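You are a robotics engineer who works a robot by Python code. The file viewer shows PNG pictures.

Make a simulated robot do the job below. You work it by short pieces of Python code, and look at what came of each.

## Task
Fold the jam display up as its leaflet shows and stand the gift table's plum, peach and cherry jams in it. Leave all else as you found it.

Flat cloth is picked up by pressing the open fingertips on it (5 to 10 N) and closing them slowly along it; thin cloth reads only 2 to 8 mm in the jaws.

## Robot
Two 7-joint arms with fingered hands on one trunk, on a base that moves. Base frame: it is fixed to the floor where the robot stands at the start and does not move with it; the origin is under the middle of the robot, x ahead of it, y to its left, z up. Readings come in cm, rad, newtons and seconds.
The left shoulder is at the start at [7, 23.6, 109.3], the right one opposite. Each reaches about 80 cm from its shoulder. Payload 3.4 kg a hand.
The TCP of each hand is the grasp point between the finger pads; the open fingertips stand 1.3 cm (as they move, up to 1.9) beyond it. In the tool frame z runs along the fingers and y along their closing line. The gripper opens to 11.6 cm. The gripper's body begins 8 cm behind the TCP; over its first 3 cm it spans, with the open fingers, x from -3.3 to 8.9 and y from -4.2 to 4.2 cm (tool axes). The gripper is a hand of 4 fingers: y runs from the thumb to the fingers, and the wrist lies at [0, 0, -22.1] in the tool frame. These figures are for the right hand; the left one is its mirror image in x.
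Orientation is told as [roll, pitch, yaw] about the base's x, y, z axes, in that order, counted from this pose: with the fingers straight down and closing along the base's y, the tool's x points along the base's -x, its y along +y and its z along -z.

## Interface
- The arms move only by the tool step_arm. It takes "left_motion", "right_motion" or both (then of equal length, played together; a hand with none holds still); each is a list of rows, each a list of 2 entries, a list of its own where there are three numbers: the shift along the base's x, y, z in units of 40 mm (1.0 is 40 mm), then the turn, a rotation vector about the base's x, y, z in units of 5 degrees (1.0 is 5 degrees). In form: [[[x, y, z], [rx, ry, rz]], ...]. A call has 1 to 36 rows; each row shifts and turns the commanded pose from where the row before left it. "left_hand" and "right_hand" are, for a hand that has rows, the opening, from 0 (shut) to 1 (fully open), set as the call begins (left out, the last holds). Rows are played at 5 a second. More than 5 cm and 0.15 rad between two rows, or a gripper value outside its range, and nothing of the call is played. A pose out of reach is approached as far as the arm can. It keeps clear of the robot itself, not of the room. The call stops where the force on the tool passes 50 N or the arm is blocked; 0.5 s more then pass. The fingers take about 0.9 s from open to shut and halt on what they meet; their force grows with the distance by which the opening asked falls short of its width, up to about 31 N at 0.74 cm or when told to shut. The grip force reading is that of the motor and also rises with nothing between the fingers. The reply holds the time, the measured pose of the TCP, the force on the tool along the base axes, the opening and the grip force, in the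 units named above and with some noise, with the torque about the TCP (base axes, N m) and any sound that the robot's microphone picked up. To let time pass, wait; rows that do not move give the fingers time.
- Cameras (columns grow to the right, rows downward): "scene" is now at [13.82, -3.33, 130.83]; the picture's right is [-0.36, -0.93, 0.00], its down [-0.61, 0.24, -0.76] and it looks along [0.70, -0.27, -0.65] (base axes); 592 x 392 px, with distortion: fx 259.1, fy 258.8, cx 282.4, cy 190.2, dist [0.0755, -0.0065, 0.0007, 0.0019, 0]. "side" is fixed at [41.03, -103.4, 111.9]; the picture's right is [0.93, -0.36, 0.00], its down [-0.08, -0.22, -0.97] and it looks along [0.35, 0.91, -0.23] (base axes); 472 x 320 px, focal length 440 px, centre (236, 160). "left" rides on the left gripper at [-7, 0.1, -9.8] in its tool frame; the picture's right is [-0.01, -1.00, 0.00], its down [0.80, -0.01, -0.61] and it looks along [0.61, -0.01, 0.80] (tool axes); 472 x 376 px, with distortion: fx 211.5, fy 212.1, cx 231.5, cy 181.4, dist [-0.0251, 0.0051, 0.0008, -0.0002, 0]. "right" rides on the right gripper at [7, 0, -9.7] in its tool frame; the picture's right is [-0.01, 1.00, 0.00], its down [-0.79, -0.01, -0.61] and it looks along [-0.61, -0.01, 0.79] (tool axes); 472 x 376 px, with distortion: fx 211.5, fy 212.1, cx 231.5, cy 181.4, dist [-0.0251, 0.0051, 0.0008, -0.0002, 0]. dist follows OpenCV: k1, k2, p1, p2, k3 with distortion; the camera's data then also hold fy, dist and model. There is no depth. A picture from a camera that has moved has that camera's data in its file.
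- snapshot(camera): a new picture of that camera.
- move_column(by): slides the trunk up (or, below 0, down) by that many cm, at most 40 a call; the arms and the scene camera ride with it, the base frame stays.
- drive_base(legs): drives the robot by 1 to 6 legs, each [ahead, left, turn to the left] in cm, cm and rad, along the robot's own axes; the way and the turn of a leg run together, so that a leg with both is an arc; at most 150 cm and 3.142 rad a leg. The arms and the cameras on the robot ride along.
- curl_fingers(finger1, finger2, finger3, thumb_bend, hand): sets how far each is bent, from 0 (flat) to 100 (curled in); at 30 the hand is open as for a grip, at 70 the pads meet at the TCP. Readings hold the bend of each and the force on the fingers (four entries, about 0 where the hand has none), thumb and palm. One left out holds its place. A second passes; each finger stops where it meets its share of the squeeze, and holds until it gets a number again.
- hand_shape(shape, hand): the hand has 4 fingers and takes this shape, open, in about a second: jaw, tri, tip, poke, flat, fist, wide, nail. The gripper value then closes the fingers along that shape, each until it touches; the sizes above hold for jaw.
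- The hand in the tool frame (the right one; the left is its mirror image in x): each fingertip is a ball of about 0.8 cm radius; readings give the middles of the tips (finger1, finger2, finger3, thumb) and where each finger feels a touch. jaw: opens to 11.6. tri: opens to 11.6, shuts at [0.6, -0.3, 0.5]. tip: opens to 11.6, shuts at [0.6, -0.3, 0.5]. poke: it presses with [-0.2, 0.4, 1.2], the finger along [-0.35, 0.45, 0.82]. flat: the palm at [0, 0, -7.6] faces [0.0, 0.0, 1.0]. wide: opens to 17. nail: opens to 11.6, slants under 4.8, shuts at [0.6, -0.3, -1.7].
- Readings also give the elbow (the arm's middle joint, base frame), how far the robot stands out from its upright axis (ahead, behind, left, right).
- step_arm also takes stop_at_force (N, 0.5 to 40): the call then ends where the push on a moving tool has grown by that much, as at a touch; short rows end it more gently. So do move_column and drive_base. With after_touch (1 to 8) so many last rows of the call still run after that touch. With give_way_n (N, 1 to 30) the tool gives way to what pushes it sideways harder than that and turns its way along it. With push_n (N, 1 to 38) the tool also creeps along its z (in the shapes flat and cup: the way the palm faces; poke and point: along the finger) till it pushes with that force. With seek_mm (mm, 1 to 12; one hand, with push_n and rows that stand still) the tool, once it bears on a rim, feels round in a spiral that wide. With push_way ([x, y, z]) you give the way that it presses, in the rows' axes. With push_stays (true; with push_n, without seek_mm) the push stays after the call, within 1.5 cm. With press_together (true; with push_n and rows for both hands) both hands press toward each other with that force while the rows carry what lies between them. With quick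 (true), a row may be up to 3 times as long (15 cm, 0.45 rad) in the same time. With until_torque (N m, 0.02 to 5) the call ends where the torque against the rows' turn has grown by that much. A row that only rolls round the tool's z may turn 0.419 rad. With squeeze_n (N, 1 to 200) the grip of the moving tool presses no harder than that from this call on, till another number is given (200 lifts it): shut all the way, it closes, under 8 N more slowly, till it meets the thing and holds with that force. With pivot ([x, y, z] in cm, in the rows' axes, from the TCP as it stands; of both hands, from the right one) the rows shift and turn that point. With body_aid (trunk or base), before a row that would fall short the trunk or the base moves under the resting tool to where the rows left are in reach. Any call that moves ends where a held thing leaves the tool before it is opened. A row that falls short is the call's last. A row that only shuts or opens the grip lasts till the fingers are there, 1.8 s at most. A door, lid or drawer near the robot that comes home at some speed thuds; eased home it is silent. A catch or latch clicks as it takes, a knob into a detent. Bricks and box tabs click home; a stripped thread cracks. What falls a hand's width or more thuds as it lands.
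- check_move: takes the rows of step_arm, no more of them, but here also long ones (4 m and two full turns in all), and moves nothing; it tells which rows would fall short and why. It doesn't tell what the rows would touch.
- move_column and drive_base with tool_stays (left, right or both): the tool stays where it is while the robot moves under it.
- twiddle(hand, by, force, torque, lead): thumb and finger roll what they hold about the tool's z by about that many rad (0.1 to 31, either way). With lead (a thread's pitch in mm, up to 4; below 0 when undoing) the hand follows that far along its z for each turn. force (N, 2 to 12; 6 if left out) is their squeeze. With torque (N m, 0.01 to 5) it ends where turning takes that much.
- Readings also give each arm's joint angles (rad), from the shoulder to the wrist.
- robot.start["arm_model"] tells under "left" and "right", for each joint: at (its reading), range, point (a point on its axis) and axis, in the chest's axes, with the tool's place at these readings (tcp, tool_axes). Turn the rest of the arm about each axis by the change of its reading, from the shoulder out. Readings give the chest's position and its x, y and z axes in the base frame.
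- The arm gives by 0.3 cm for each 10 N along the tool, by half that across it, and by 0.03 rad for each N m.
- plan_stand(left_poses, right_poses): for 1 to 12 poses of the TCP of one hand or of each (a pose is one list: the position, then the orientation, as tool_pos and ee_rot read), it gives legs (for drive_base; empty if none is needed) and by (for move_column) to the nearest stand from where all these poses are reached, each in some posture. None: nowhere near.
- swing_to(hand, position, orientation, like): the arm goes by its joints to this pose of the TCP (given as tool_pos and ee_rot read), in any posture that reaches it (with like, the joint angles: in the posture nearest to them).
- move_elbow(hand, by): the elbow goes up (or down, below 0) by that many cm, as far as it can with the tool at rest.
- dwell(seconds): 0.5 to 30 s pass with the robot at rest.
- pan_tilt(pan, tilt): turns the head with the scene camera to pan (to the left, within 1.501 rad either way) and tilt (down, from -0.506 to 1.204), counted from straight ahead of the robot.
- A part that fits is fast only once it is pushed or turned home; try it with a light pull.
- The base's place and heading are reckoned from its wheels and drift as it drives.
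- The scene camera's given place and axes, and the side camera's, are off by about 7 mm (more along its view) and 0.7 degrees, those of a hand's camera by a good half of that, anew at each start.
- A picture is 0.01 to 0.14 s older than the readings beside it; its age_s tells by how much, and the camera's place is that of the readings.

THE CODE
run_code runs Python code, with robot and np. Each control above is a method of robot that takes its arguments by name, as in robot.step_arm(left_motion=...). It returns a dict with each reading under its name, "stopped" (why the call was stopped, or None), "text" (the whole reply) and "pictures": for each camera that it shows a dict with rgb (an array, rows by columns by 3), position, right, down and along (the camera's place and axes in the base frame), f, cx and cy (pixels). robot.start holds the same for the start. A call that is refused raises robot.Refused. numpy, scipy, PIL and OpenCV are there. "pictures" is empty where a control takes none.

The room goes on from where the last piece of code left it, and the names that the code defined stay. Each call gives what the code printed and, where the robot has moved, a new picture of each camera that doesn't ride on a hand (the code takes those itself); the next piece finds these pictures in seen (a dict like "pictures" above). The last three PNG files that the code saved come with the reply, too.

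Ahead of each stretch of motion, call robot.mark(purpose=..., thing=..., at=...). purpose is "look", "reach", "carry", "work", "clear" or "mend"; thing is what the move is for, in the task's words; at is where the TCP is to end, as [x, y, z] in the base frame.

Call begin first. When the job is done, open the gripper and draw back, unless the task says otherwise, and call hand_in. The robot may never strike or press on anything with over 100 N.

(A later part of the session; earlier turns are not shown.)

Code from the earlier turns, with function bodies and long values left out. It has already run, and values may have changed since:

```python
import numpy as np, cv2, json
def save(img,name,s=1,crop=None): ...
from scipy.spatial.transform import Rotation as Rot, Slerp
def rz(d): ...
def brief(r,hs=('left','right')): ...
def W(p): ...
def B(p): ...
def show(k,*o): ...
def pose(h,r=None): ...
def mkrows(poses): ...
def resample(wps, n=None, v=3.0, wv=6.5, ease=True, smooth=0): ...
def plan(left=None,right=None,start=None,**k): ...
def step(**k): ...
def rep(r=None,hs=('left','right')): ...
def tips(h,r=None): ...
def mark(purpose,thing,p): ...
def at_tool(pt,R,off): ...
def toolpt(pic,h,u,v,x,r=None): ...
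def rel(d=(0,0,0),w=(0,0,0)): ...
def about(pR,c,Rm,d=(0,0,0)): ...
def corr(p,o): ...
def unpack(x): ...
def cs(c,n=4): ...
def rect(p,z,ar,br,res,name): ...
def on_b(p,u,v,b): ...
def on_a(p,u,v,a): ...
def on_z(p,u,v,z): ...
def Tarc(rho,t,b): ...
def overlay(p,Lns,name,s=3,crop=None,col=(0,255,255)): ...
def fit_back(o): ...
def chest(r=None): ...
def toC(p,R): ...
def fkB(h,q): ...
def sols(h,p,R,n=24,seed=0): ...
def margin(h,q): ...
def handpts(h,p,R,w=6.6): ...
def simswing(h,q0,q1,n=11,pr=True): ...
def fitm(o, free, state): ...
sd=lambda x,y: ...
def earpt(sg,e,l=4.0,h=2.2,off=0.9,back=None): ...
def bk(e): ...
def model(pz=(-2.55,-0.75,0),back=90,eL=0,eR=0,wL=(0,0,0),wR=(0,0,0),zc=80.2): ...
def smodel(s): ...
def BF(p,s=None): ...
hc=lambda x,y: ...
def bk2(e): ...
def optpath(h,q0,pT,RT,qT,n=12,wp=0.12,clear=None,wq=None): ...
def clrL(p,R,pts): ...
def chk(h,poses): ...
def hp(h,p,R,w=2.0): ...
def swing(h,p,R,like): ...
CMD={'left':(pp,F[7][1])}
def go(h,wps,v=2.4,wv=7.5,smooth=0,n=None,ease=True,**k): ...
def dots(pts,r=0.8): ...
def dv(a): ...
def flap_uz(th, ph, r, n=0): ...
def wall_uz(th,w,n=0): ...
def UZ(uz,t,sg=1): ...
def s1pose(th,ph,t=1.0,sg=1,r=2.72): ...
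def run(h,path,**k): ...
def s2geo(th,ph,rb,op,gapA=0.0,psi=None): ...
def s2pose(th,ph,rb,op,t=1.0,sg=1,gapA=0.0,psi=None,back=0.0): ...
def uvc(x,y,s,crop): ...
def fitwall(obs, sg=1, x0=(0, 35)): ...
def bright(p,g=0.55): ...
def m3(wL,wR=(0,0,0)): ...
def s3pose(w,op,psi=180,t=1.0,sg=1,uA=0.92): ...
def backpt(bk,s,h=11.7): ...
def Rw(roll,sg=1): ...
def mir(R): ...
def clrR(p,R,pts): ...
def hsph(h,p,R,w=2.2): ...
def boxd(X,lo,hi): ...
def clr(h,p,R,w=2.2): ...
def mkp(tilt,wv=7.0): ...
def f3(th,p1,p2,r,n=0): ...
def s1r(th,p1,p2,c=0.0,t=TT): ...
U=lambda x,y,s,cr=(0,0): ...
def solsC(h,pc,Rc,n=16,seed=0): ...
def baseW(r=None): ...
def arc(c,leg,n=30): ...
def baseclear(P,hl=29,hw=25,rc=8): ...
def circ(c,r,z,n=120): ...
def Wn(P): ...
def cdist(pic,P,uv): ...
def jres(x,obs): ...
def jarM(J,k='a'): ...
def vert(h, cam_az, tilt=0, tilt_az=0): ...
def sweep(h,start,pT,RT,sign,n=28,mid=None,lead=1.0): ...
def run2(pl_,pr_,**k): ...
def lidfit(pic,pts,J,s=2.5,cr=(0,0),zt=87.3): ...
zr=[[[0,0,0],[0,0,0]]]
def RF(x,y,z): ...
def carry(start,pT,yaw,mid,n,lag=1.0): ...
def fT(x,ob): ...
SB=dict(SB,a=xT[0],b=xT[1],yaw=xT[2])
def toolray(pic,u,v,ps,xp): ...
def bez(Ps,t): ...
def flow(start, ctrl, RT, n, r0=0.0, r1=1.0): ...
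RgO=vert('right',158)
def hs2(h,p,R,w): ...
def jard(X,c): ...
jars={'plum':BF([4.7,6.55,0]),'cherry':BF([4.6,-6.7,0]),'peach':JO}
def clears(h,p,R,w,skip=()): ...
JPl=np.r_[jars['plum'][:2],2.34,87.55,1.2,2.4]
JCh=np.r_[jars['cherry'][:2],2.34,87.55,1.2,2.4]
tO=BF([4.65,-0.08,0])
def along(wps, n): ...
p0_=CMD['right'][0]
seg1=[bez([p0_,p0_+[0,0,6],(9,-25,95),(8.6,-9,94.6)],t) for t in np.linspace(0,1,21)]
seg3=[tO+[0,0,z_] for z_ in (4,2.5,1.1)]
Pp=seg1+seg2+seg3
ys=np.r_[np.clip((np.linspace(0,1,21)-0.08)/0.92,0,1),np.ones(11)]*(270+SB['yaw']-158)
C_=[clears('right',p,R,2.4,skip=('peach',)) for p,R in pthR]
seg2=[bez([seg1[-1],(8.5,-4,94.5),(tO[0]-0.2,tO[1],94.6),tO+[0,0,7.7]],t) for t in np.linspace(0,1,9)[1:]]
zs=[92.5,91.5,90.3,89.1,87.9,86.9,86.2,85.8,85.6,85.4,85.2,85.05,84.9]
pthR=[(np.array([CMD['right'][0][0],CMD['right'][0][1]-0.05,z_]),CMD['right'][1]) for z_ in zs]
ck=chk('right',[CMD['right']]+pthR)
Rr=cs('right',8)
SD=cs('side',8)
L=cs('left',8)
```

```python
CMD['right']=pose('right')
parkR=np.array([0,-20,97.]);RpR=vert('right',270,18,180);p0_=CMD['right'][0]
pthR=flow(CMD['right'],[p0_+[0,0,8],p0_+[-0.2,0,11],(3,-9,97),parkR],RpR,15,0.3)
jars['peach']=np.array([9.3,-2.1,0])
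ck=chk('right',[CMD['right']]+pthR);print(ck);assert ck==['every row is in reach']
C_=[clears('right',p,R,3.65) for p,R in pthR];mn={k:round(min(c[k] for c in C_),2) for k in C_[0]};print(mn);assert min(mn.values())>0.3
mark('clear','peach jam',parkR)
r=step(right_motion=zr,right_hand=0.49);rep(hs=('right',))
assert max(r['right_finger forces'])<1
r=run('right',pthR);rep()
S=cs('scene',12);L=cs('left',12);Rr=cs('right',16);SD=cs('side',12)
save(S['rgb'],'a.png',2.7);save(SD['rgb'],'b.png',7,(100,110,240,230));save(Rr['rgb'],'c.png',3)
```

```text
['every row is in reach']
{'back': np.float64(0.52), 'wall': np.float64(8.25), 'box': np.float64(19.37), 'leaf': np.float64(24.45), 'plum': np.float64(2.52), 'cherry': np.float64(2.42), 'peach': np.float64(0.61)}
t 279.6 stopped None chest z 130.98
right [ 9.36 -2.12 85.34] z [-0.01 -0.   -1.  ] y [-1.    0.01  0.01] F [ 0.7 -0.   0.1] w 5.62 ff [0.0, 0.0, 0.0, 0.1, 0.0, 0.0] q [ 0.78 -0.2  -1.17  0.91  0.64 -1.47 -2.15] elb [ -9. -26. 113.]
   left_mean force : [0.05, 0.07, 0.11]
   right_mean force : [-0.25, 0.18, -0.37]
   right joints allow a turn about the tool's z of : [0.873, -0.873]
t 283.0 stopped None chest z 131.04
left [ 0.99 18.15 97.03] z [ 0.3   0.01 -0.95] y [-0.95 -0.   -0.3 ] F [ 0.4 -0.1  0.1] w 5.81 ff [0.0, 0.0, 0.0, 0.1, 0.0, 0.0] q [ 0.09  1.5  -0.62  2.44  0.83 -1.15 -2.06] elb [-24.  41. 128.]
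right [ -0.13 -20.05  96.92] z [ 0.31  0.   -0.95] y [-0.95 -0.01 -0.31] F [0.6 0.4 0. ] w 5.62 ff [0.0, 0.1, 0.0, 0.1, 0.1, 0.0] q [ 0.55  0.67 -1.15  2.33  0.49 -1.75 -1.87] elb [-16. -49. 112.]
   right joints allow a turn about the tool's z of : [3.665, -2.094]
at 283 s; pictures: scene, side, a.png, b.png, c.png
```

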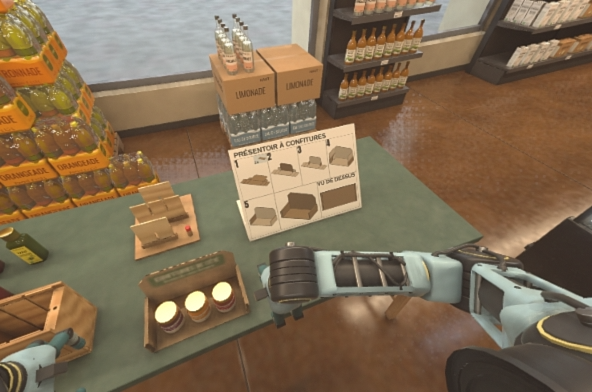

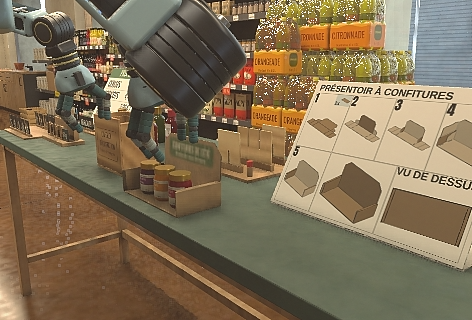

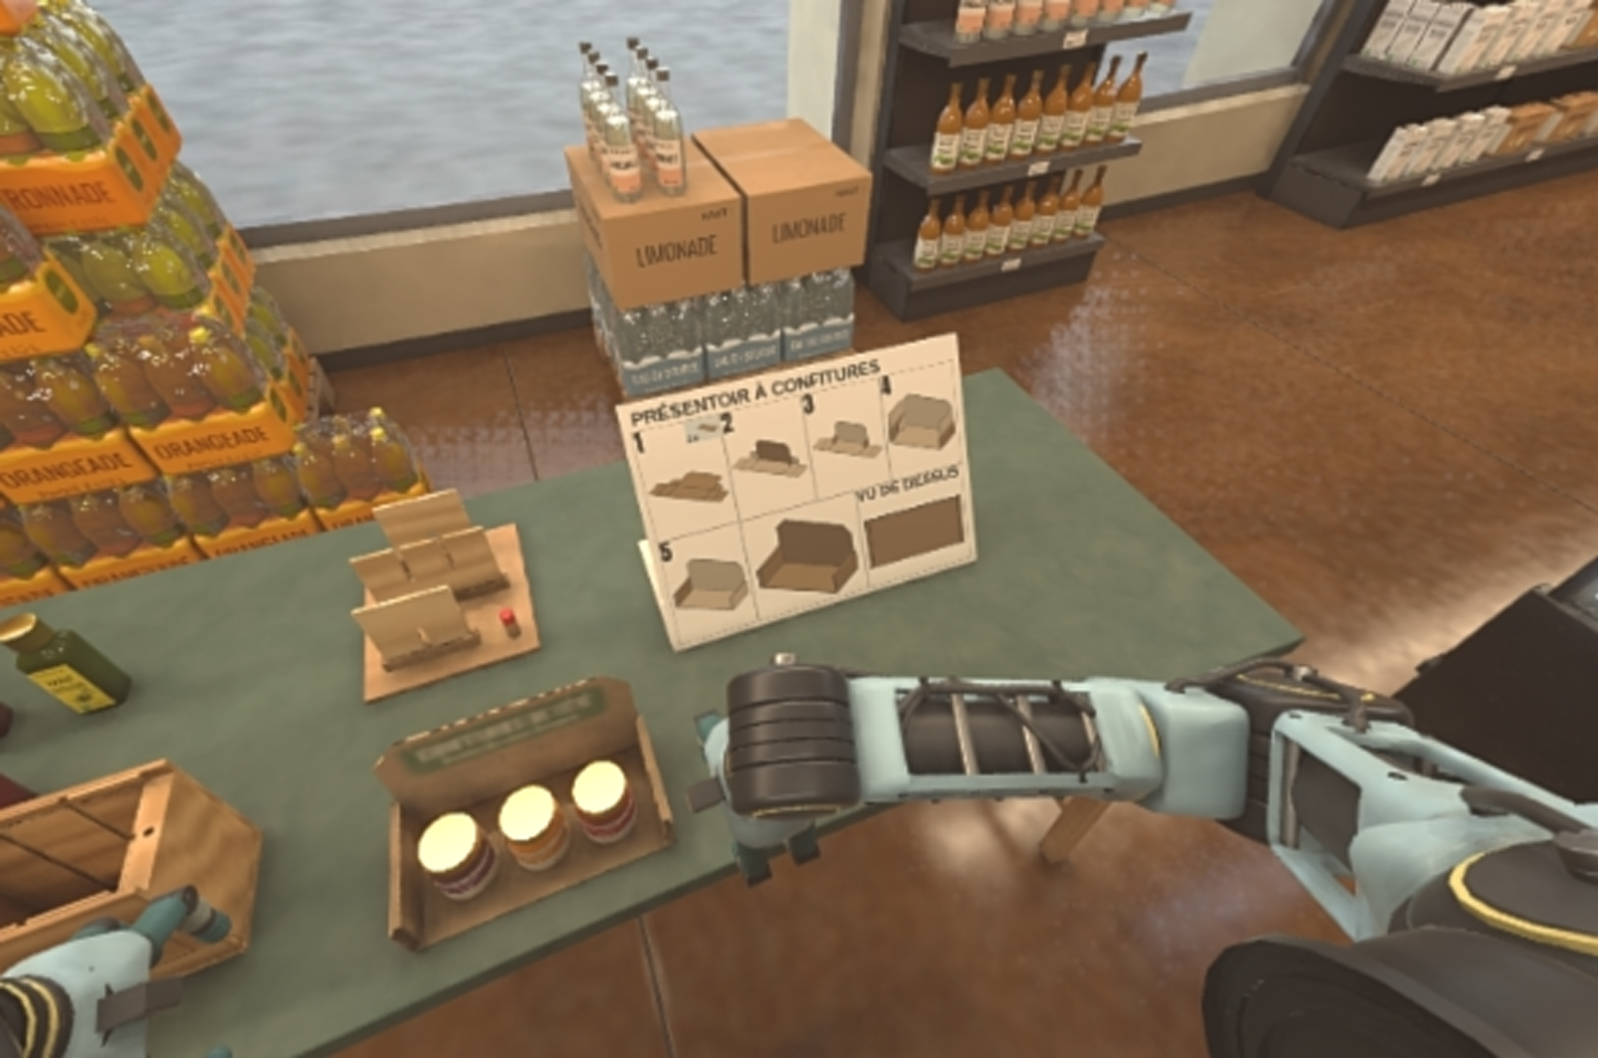

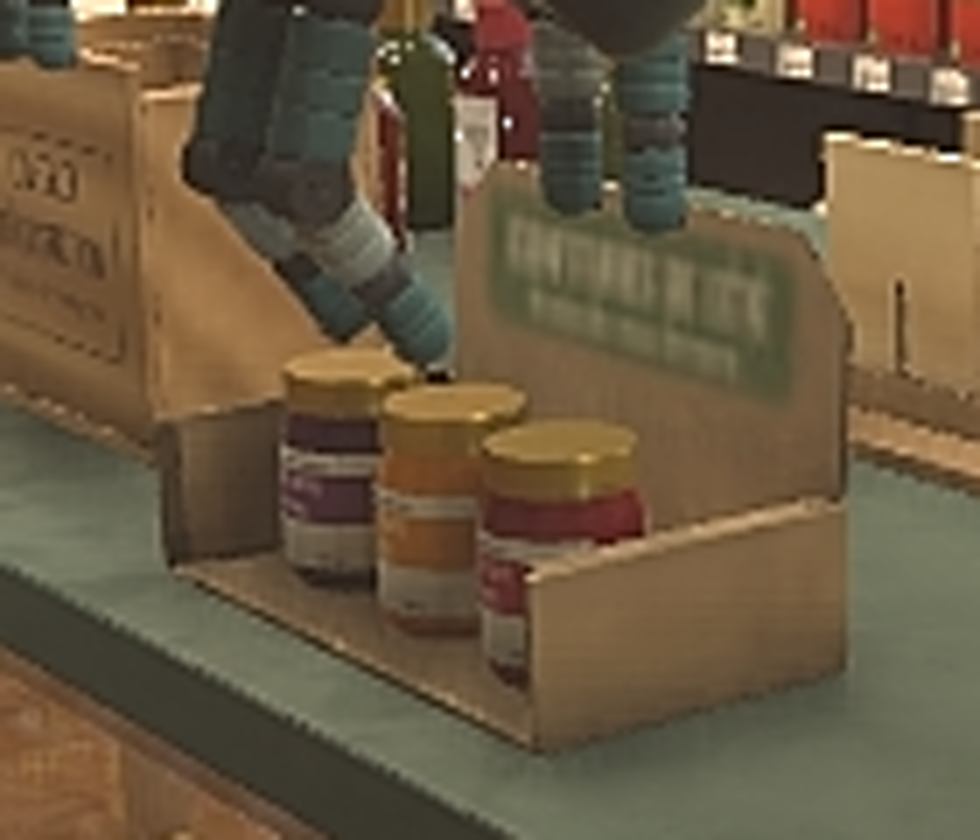

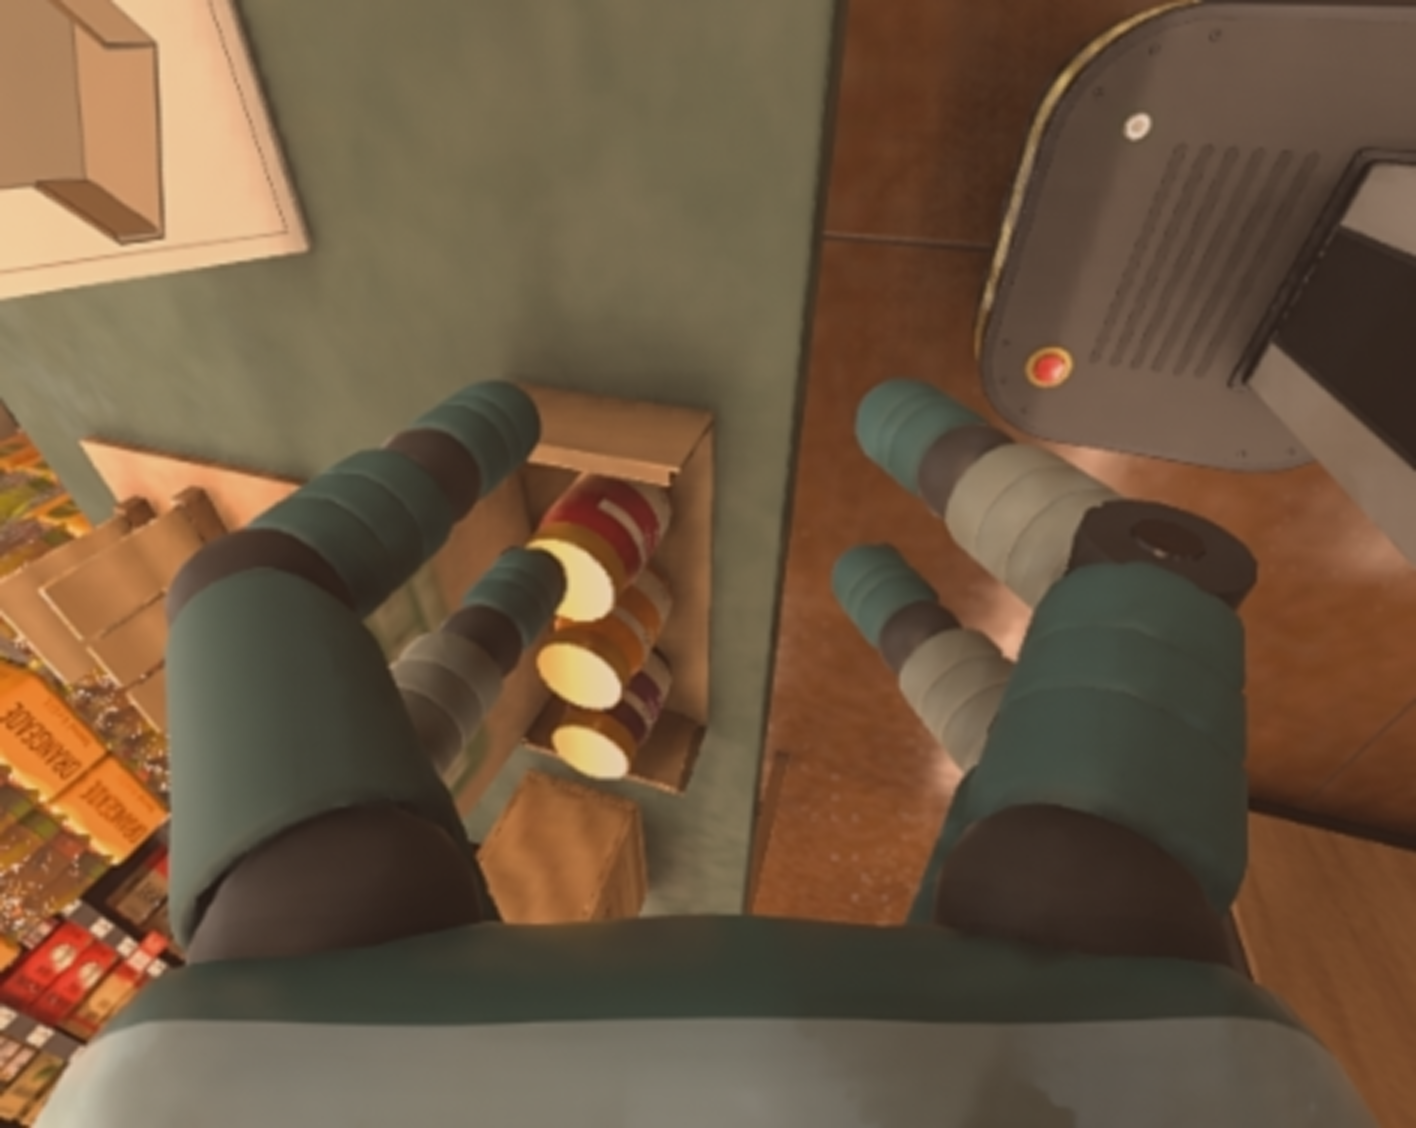

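```python
A0=robot.start['pictures']['side']['rgb'];A1=SD['rgb']
g0=cv2.cvtColor(A0,cv2.COLOR_RGB2GRAY).astype(np.float32);g1=cv2.cvtColor(A1,cv2.COLOR_RGB2GRAY).astype(np.float32)
for nm_,(x0,y0,x1,y1) in dict(leaflet_left=(300,90,370,180),leaflet_right=(390,110,465,230),card_stand=(222,124,275,176),gift_box=(98,135,122,166),table_leg=(14,200,60,290)).items():
    T_=cv2.resize(g0[y0:y1,x0:x1],None,fx=4,fy=4);I_=cv2.resize(g1[y0-6:y1+6,x0-6:x1+6],None,fx=4,fy=4)
    m_=cv2.matchTemplate(I_,T_,cv2.TM_CCOEFF_NORMED);_,sc,_,loc=cv2.minMaxLoc(m_);print(nm_,'shift px',(np.array(loc)/4-6).round(2),'match',round(sc,2))
save(np.hstack([A0,A1]),'a.png',1.7)
overlay(S,m3((90,80,100),(90,80,100)),'b.png',8,(130,240,270,365))
```

```text
leaflet_left shift px [1.25 0.  ] match 0.98
leaflet_right shift px [1.25 0.  ] match 0.99
card_stand shift px [0. 0.] match 0.99
gift_box shift px [0. 0.] match 0.79
table_leg shift px [0. 0.] match 0.99
at 283 s; pictures: a.png, b.png
```

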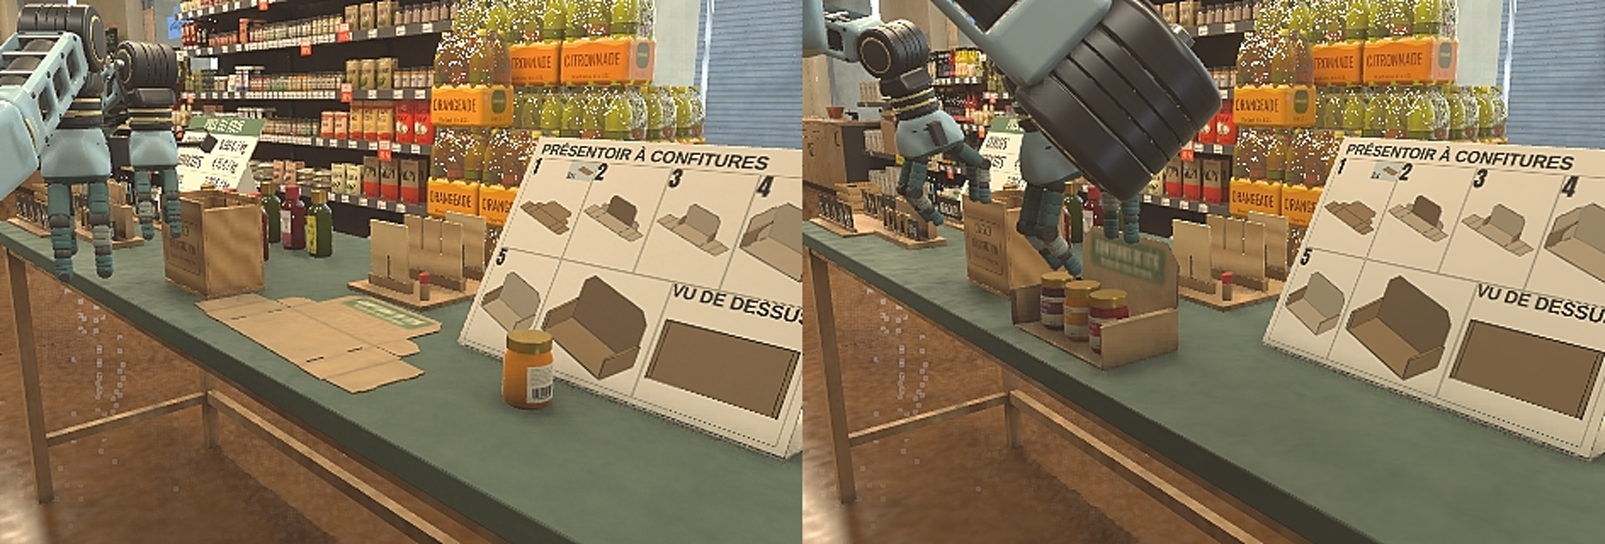

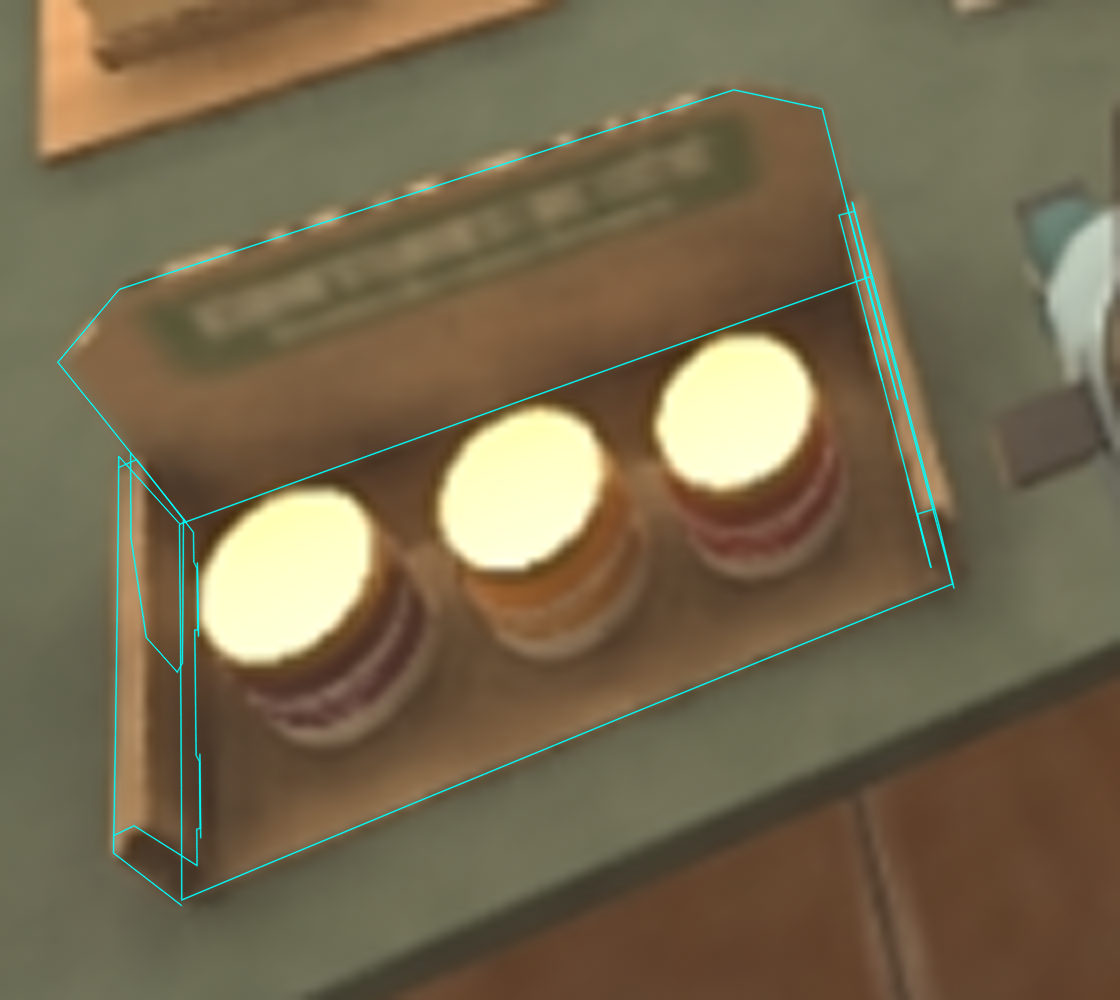

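Request:
hand_in()

```text
Handed in.
```

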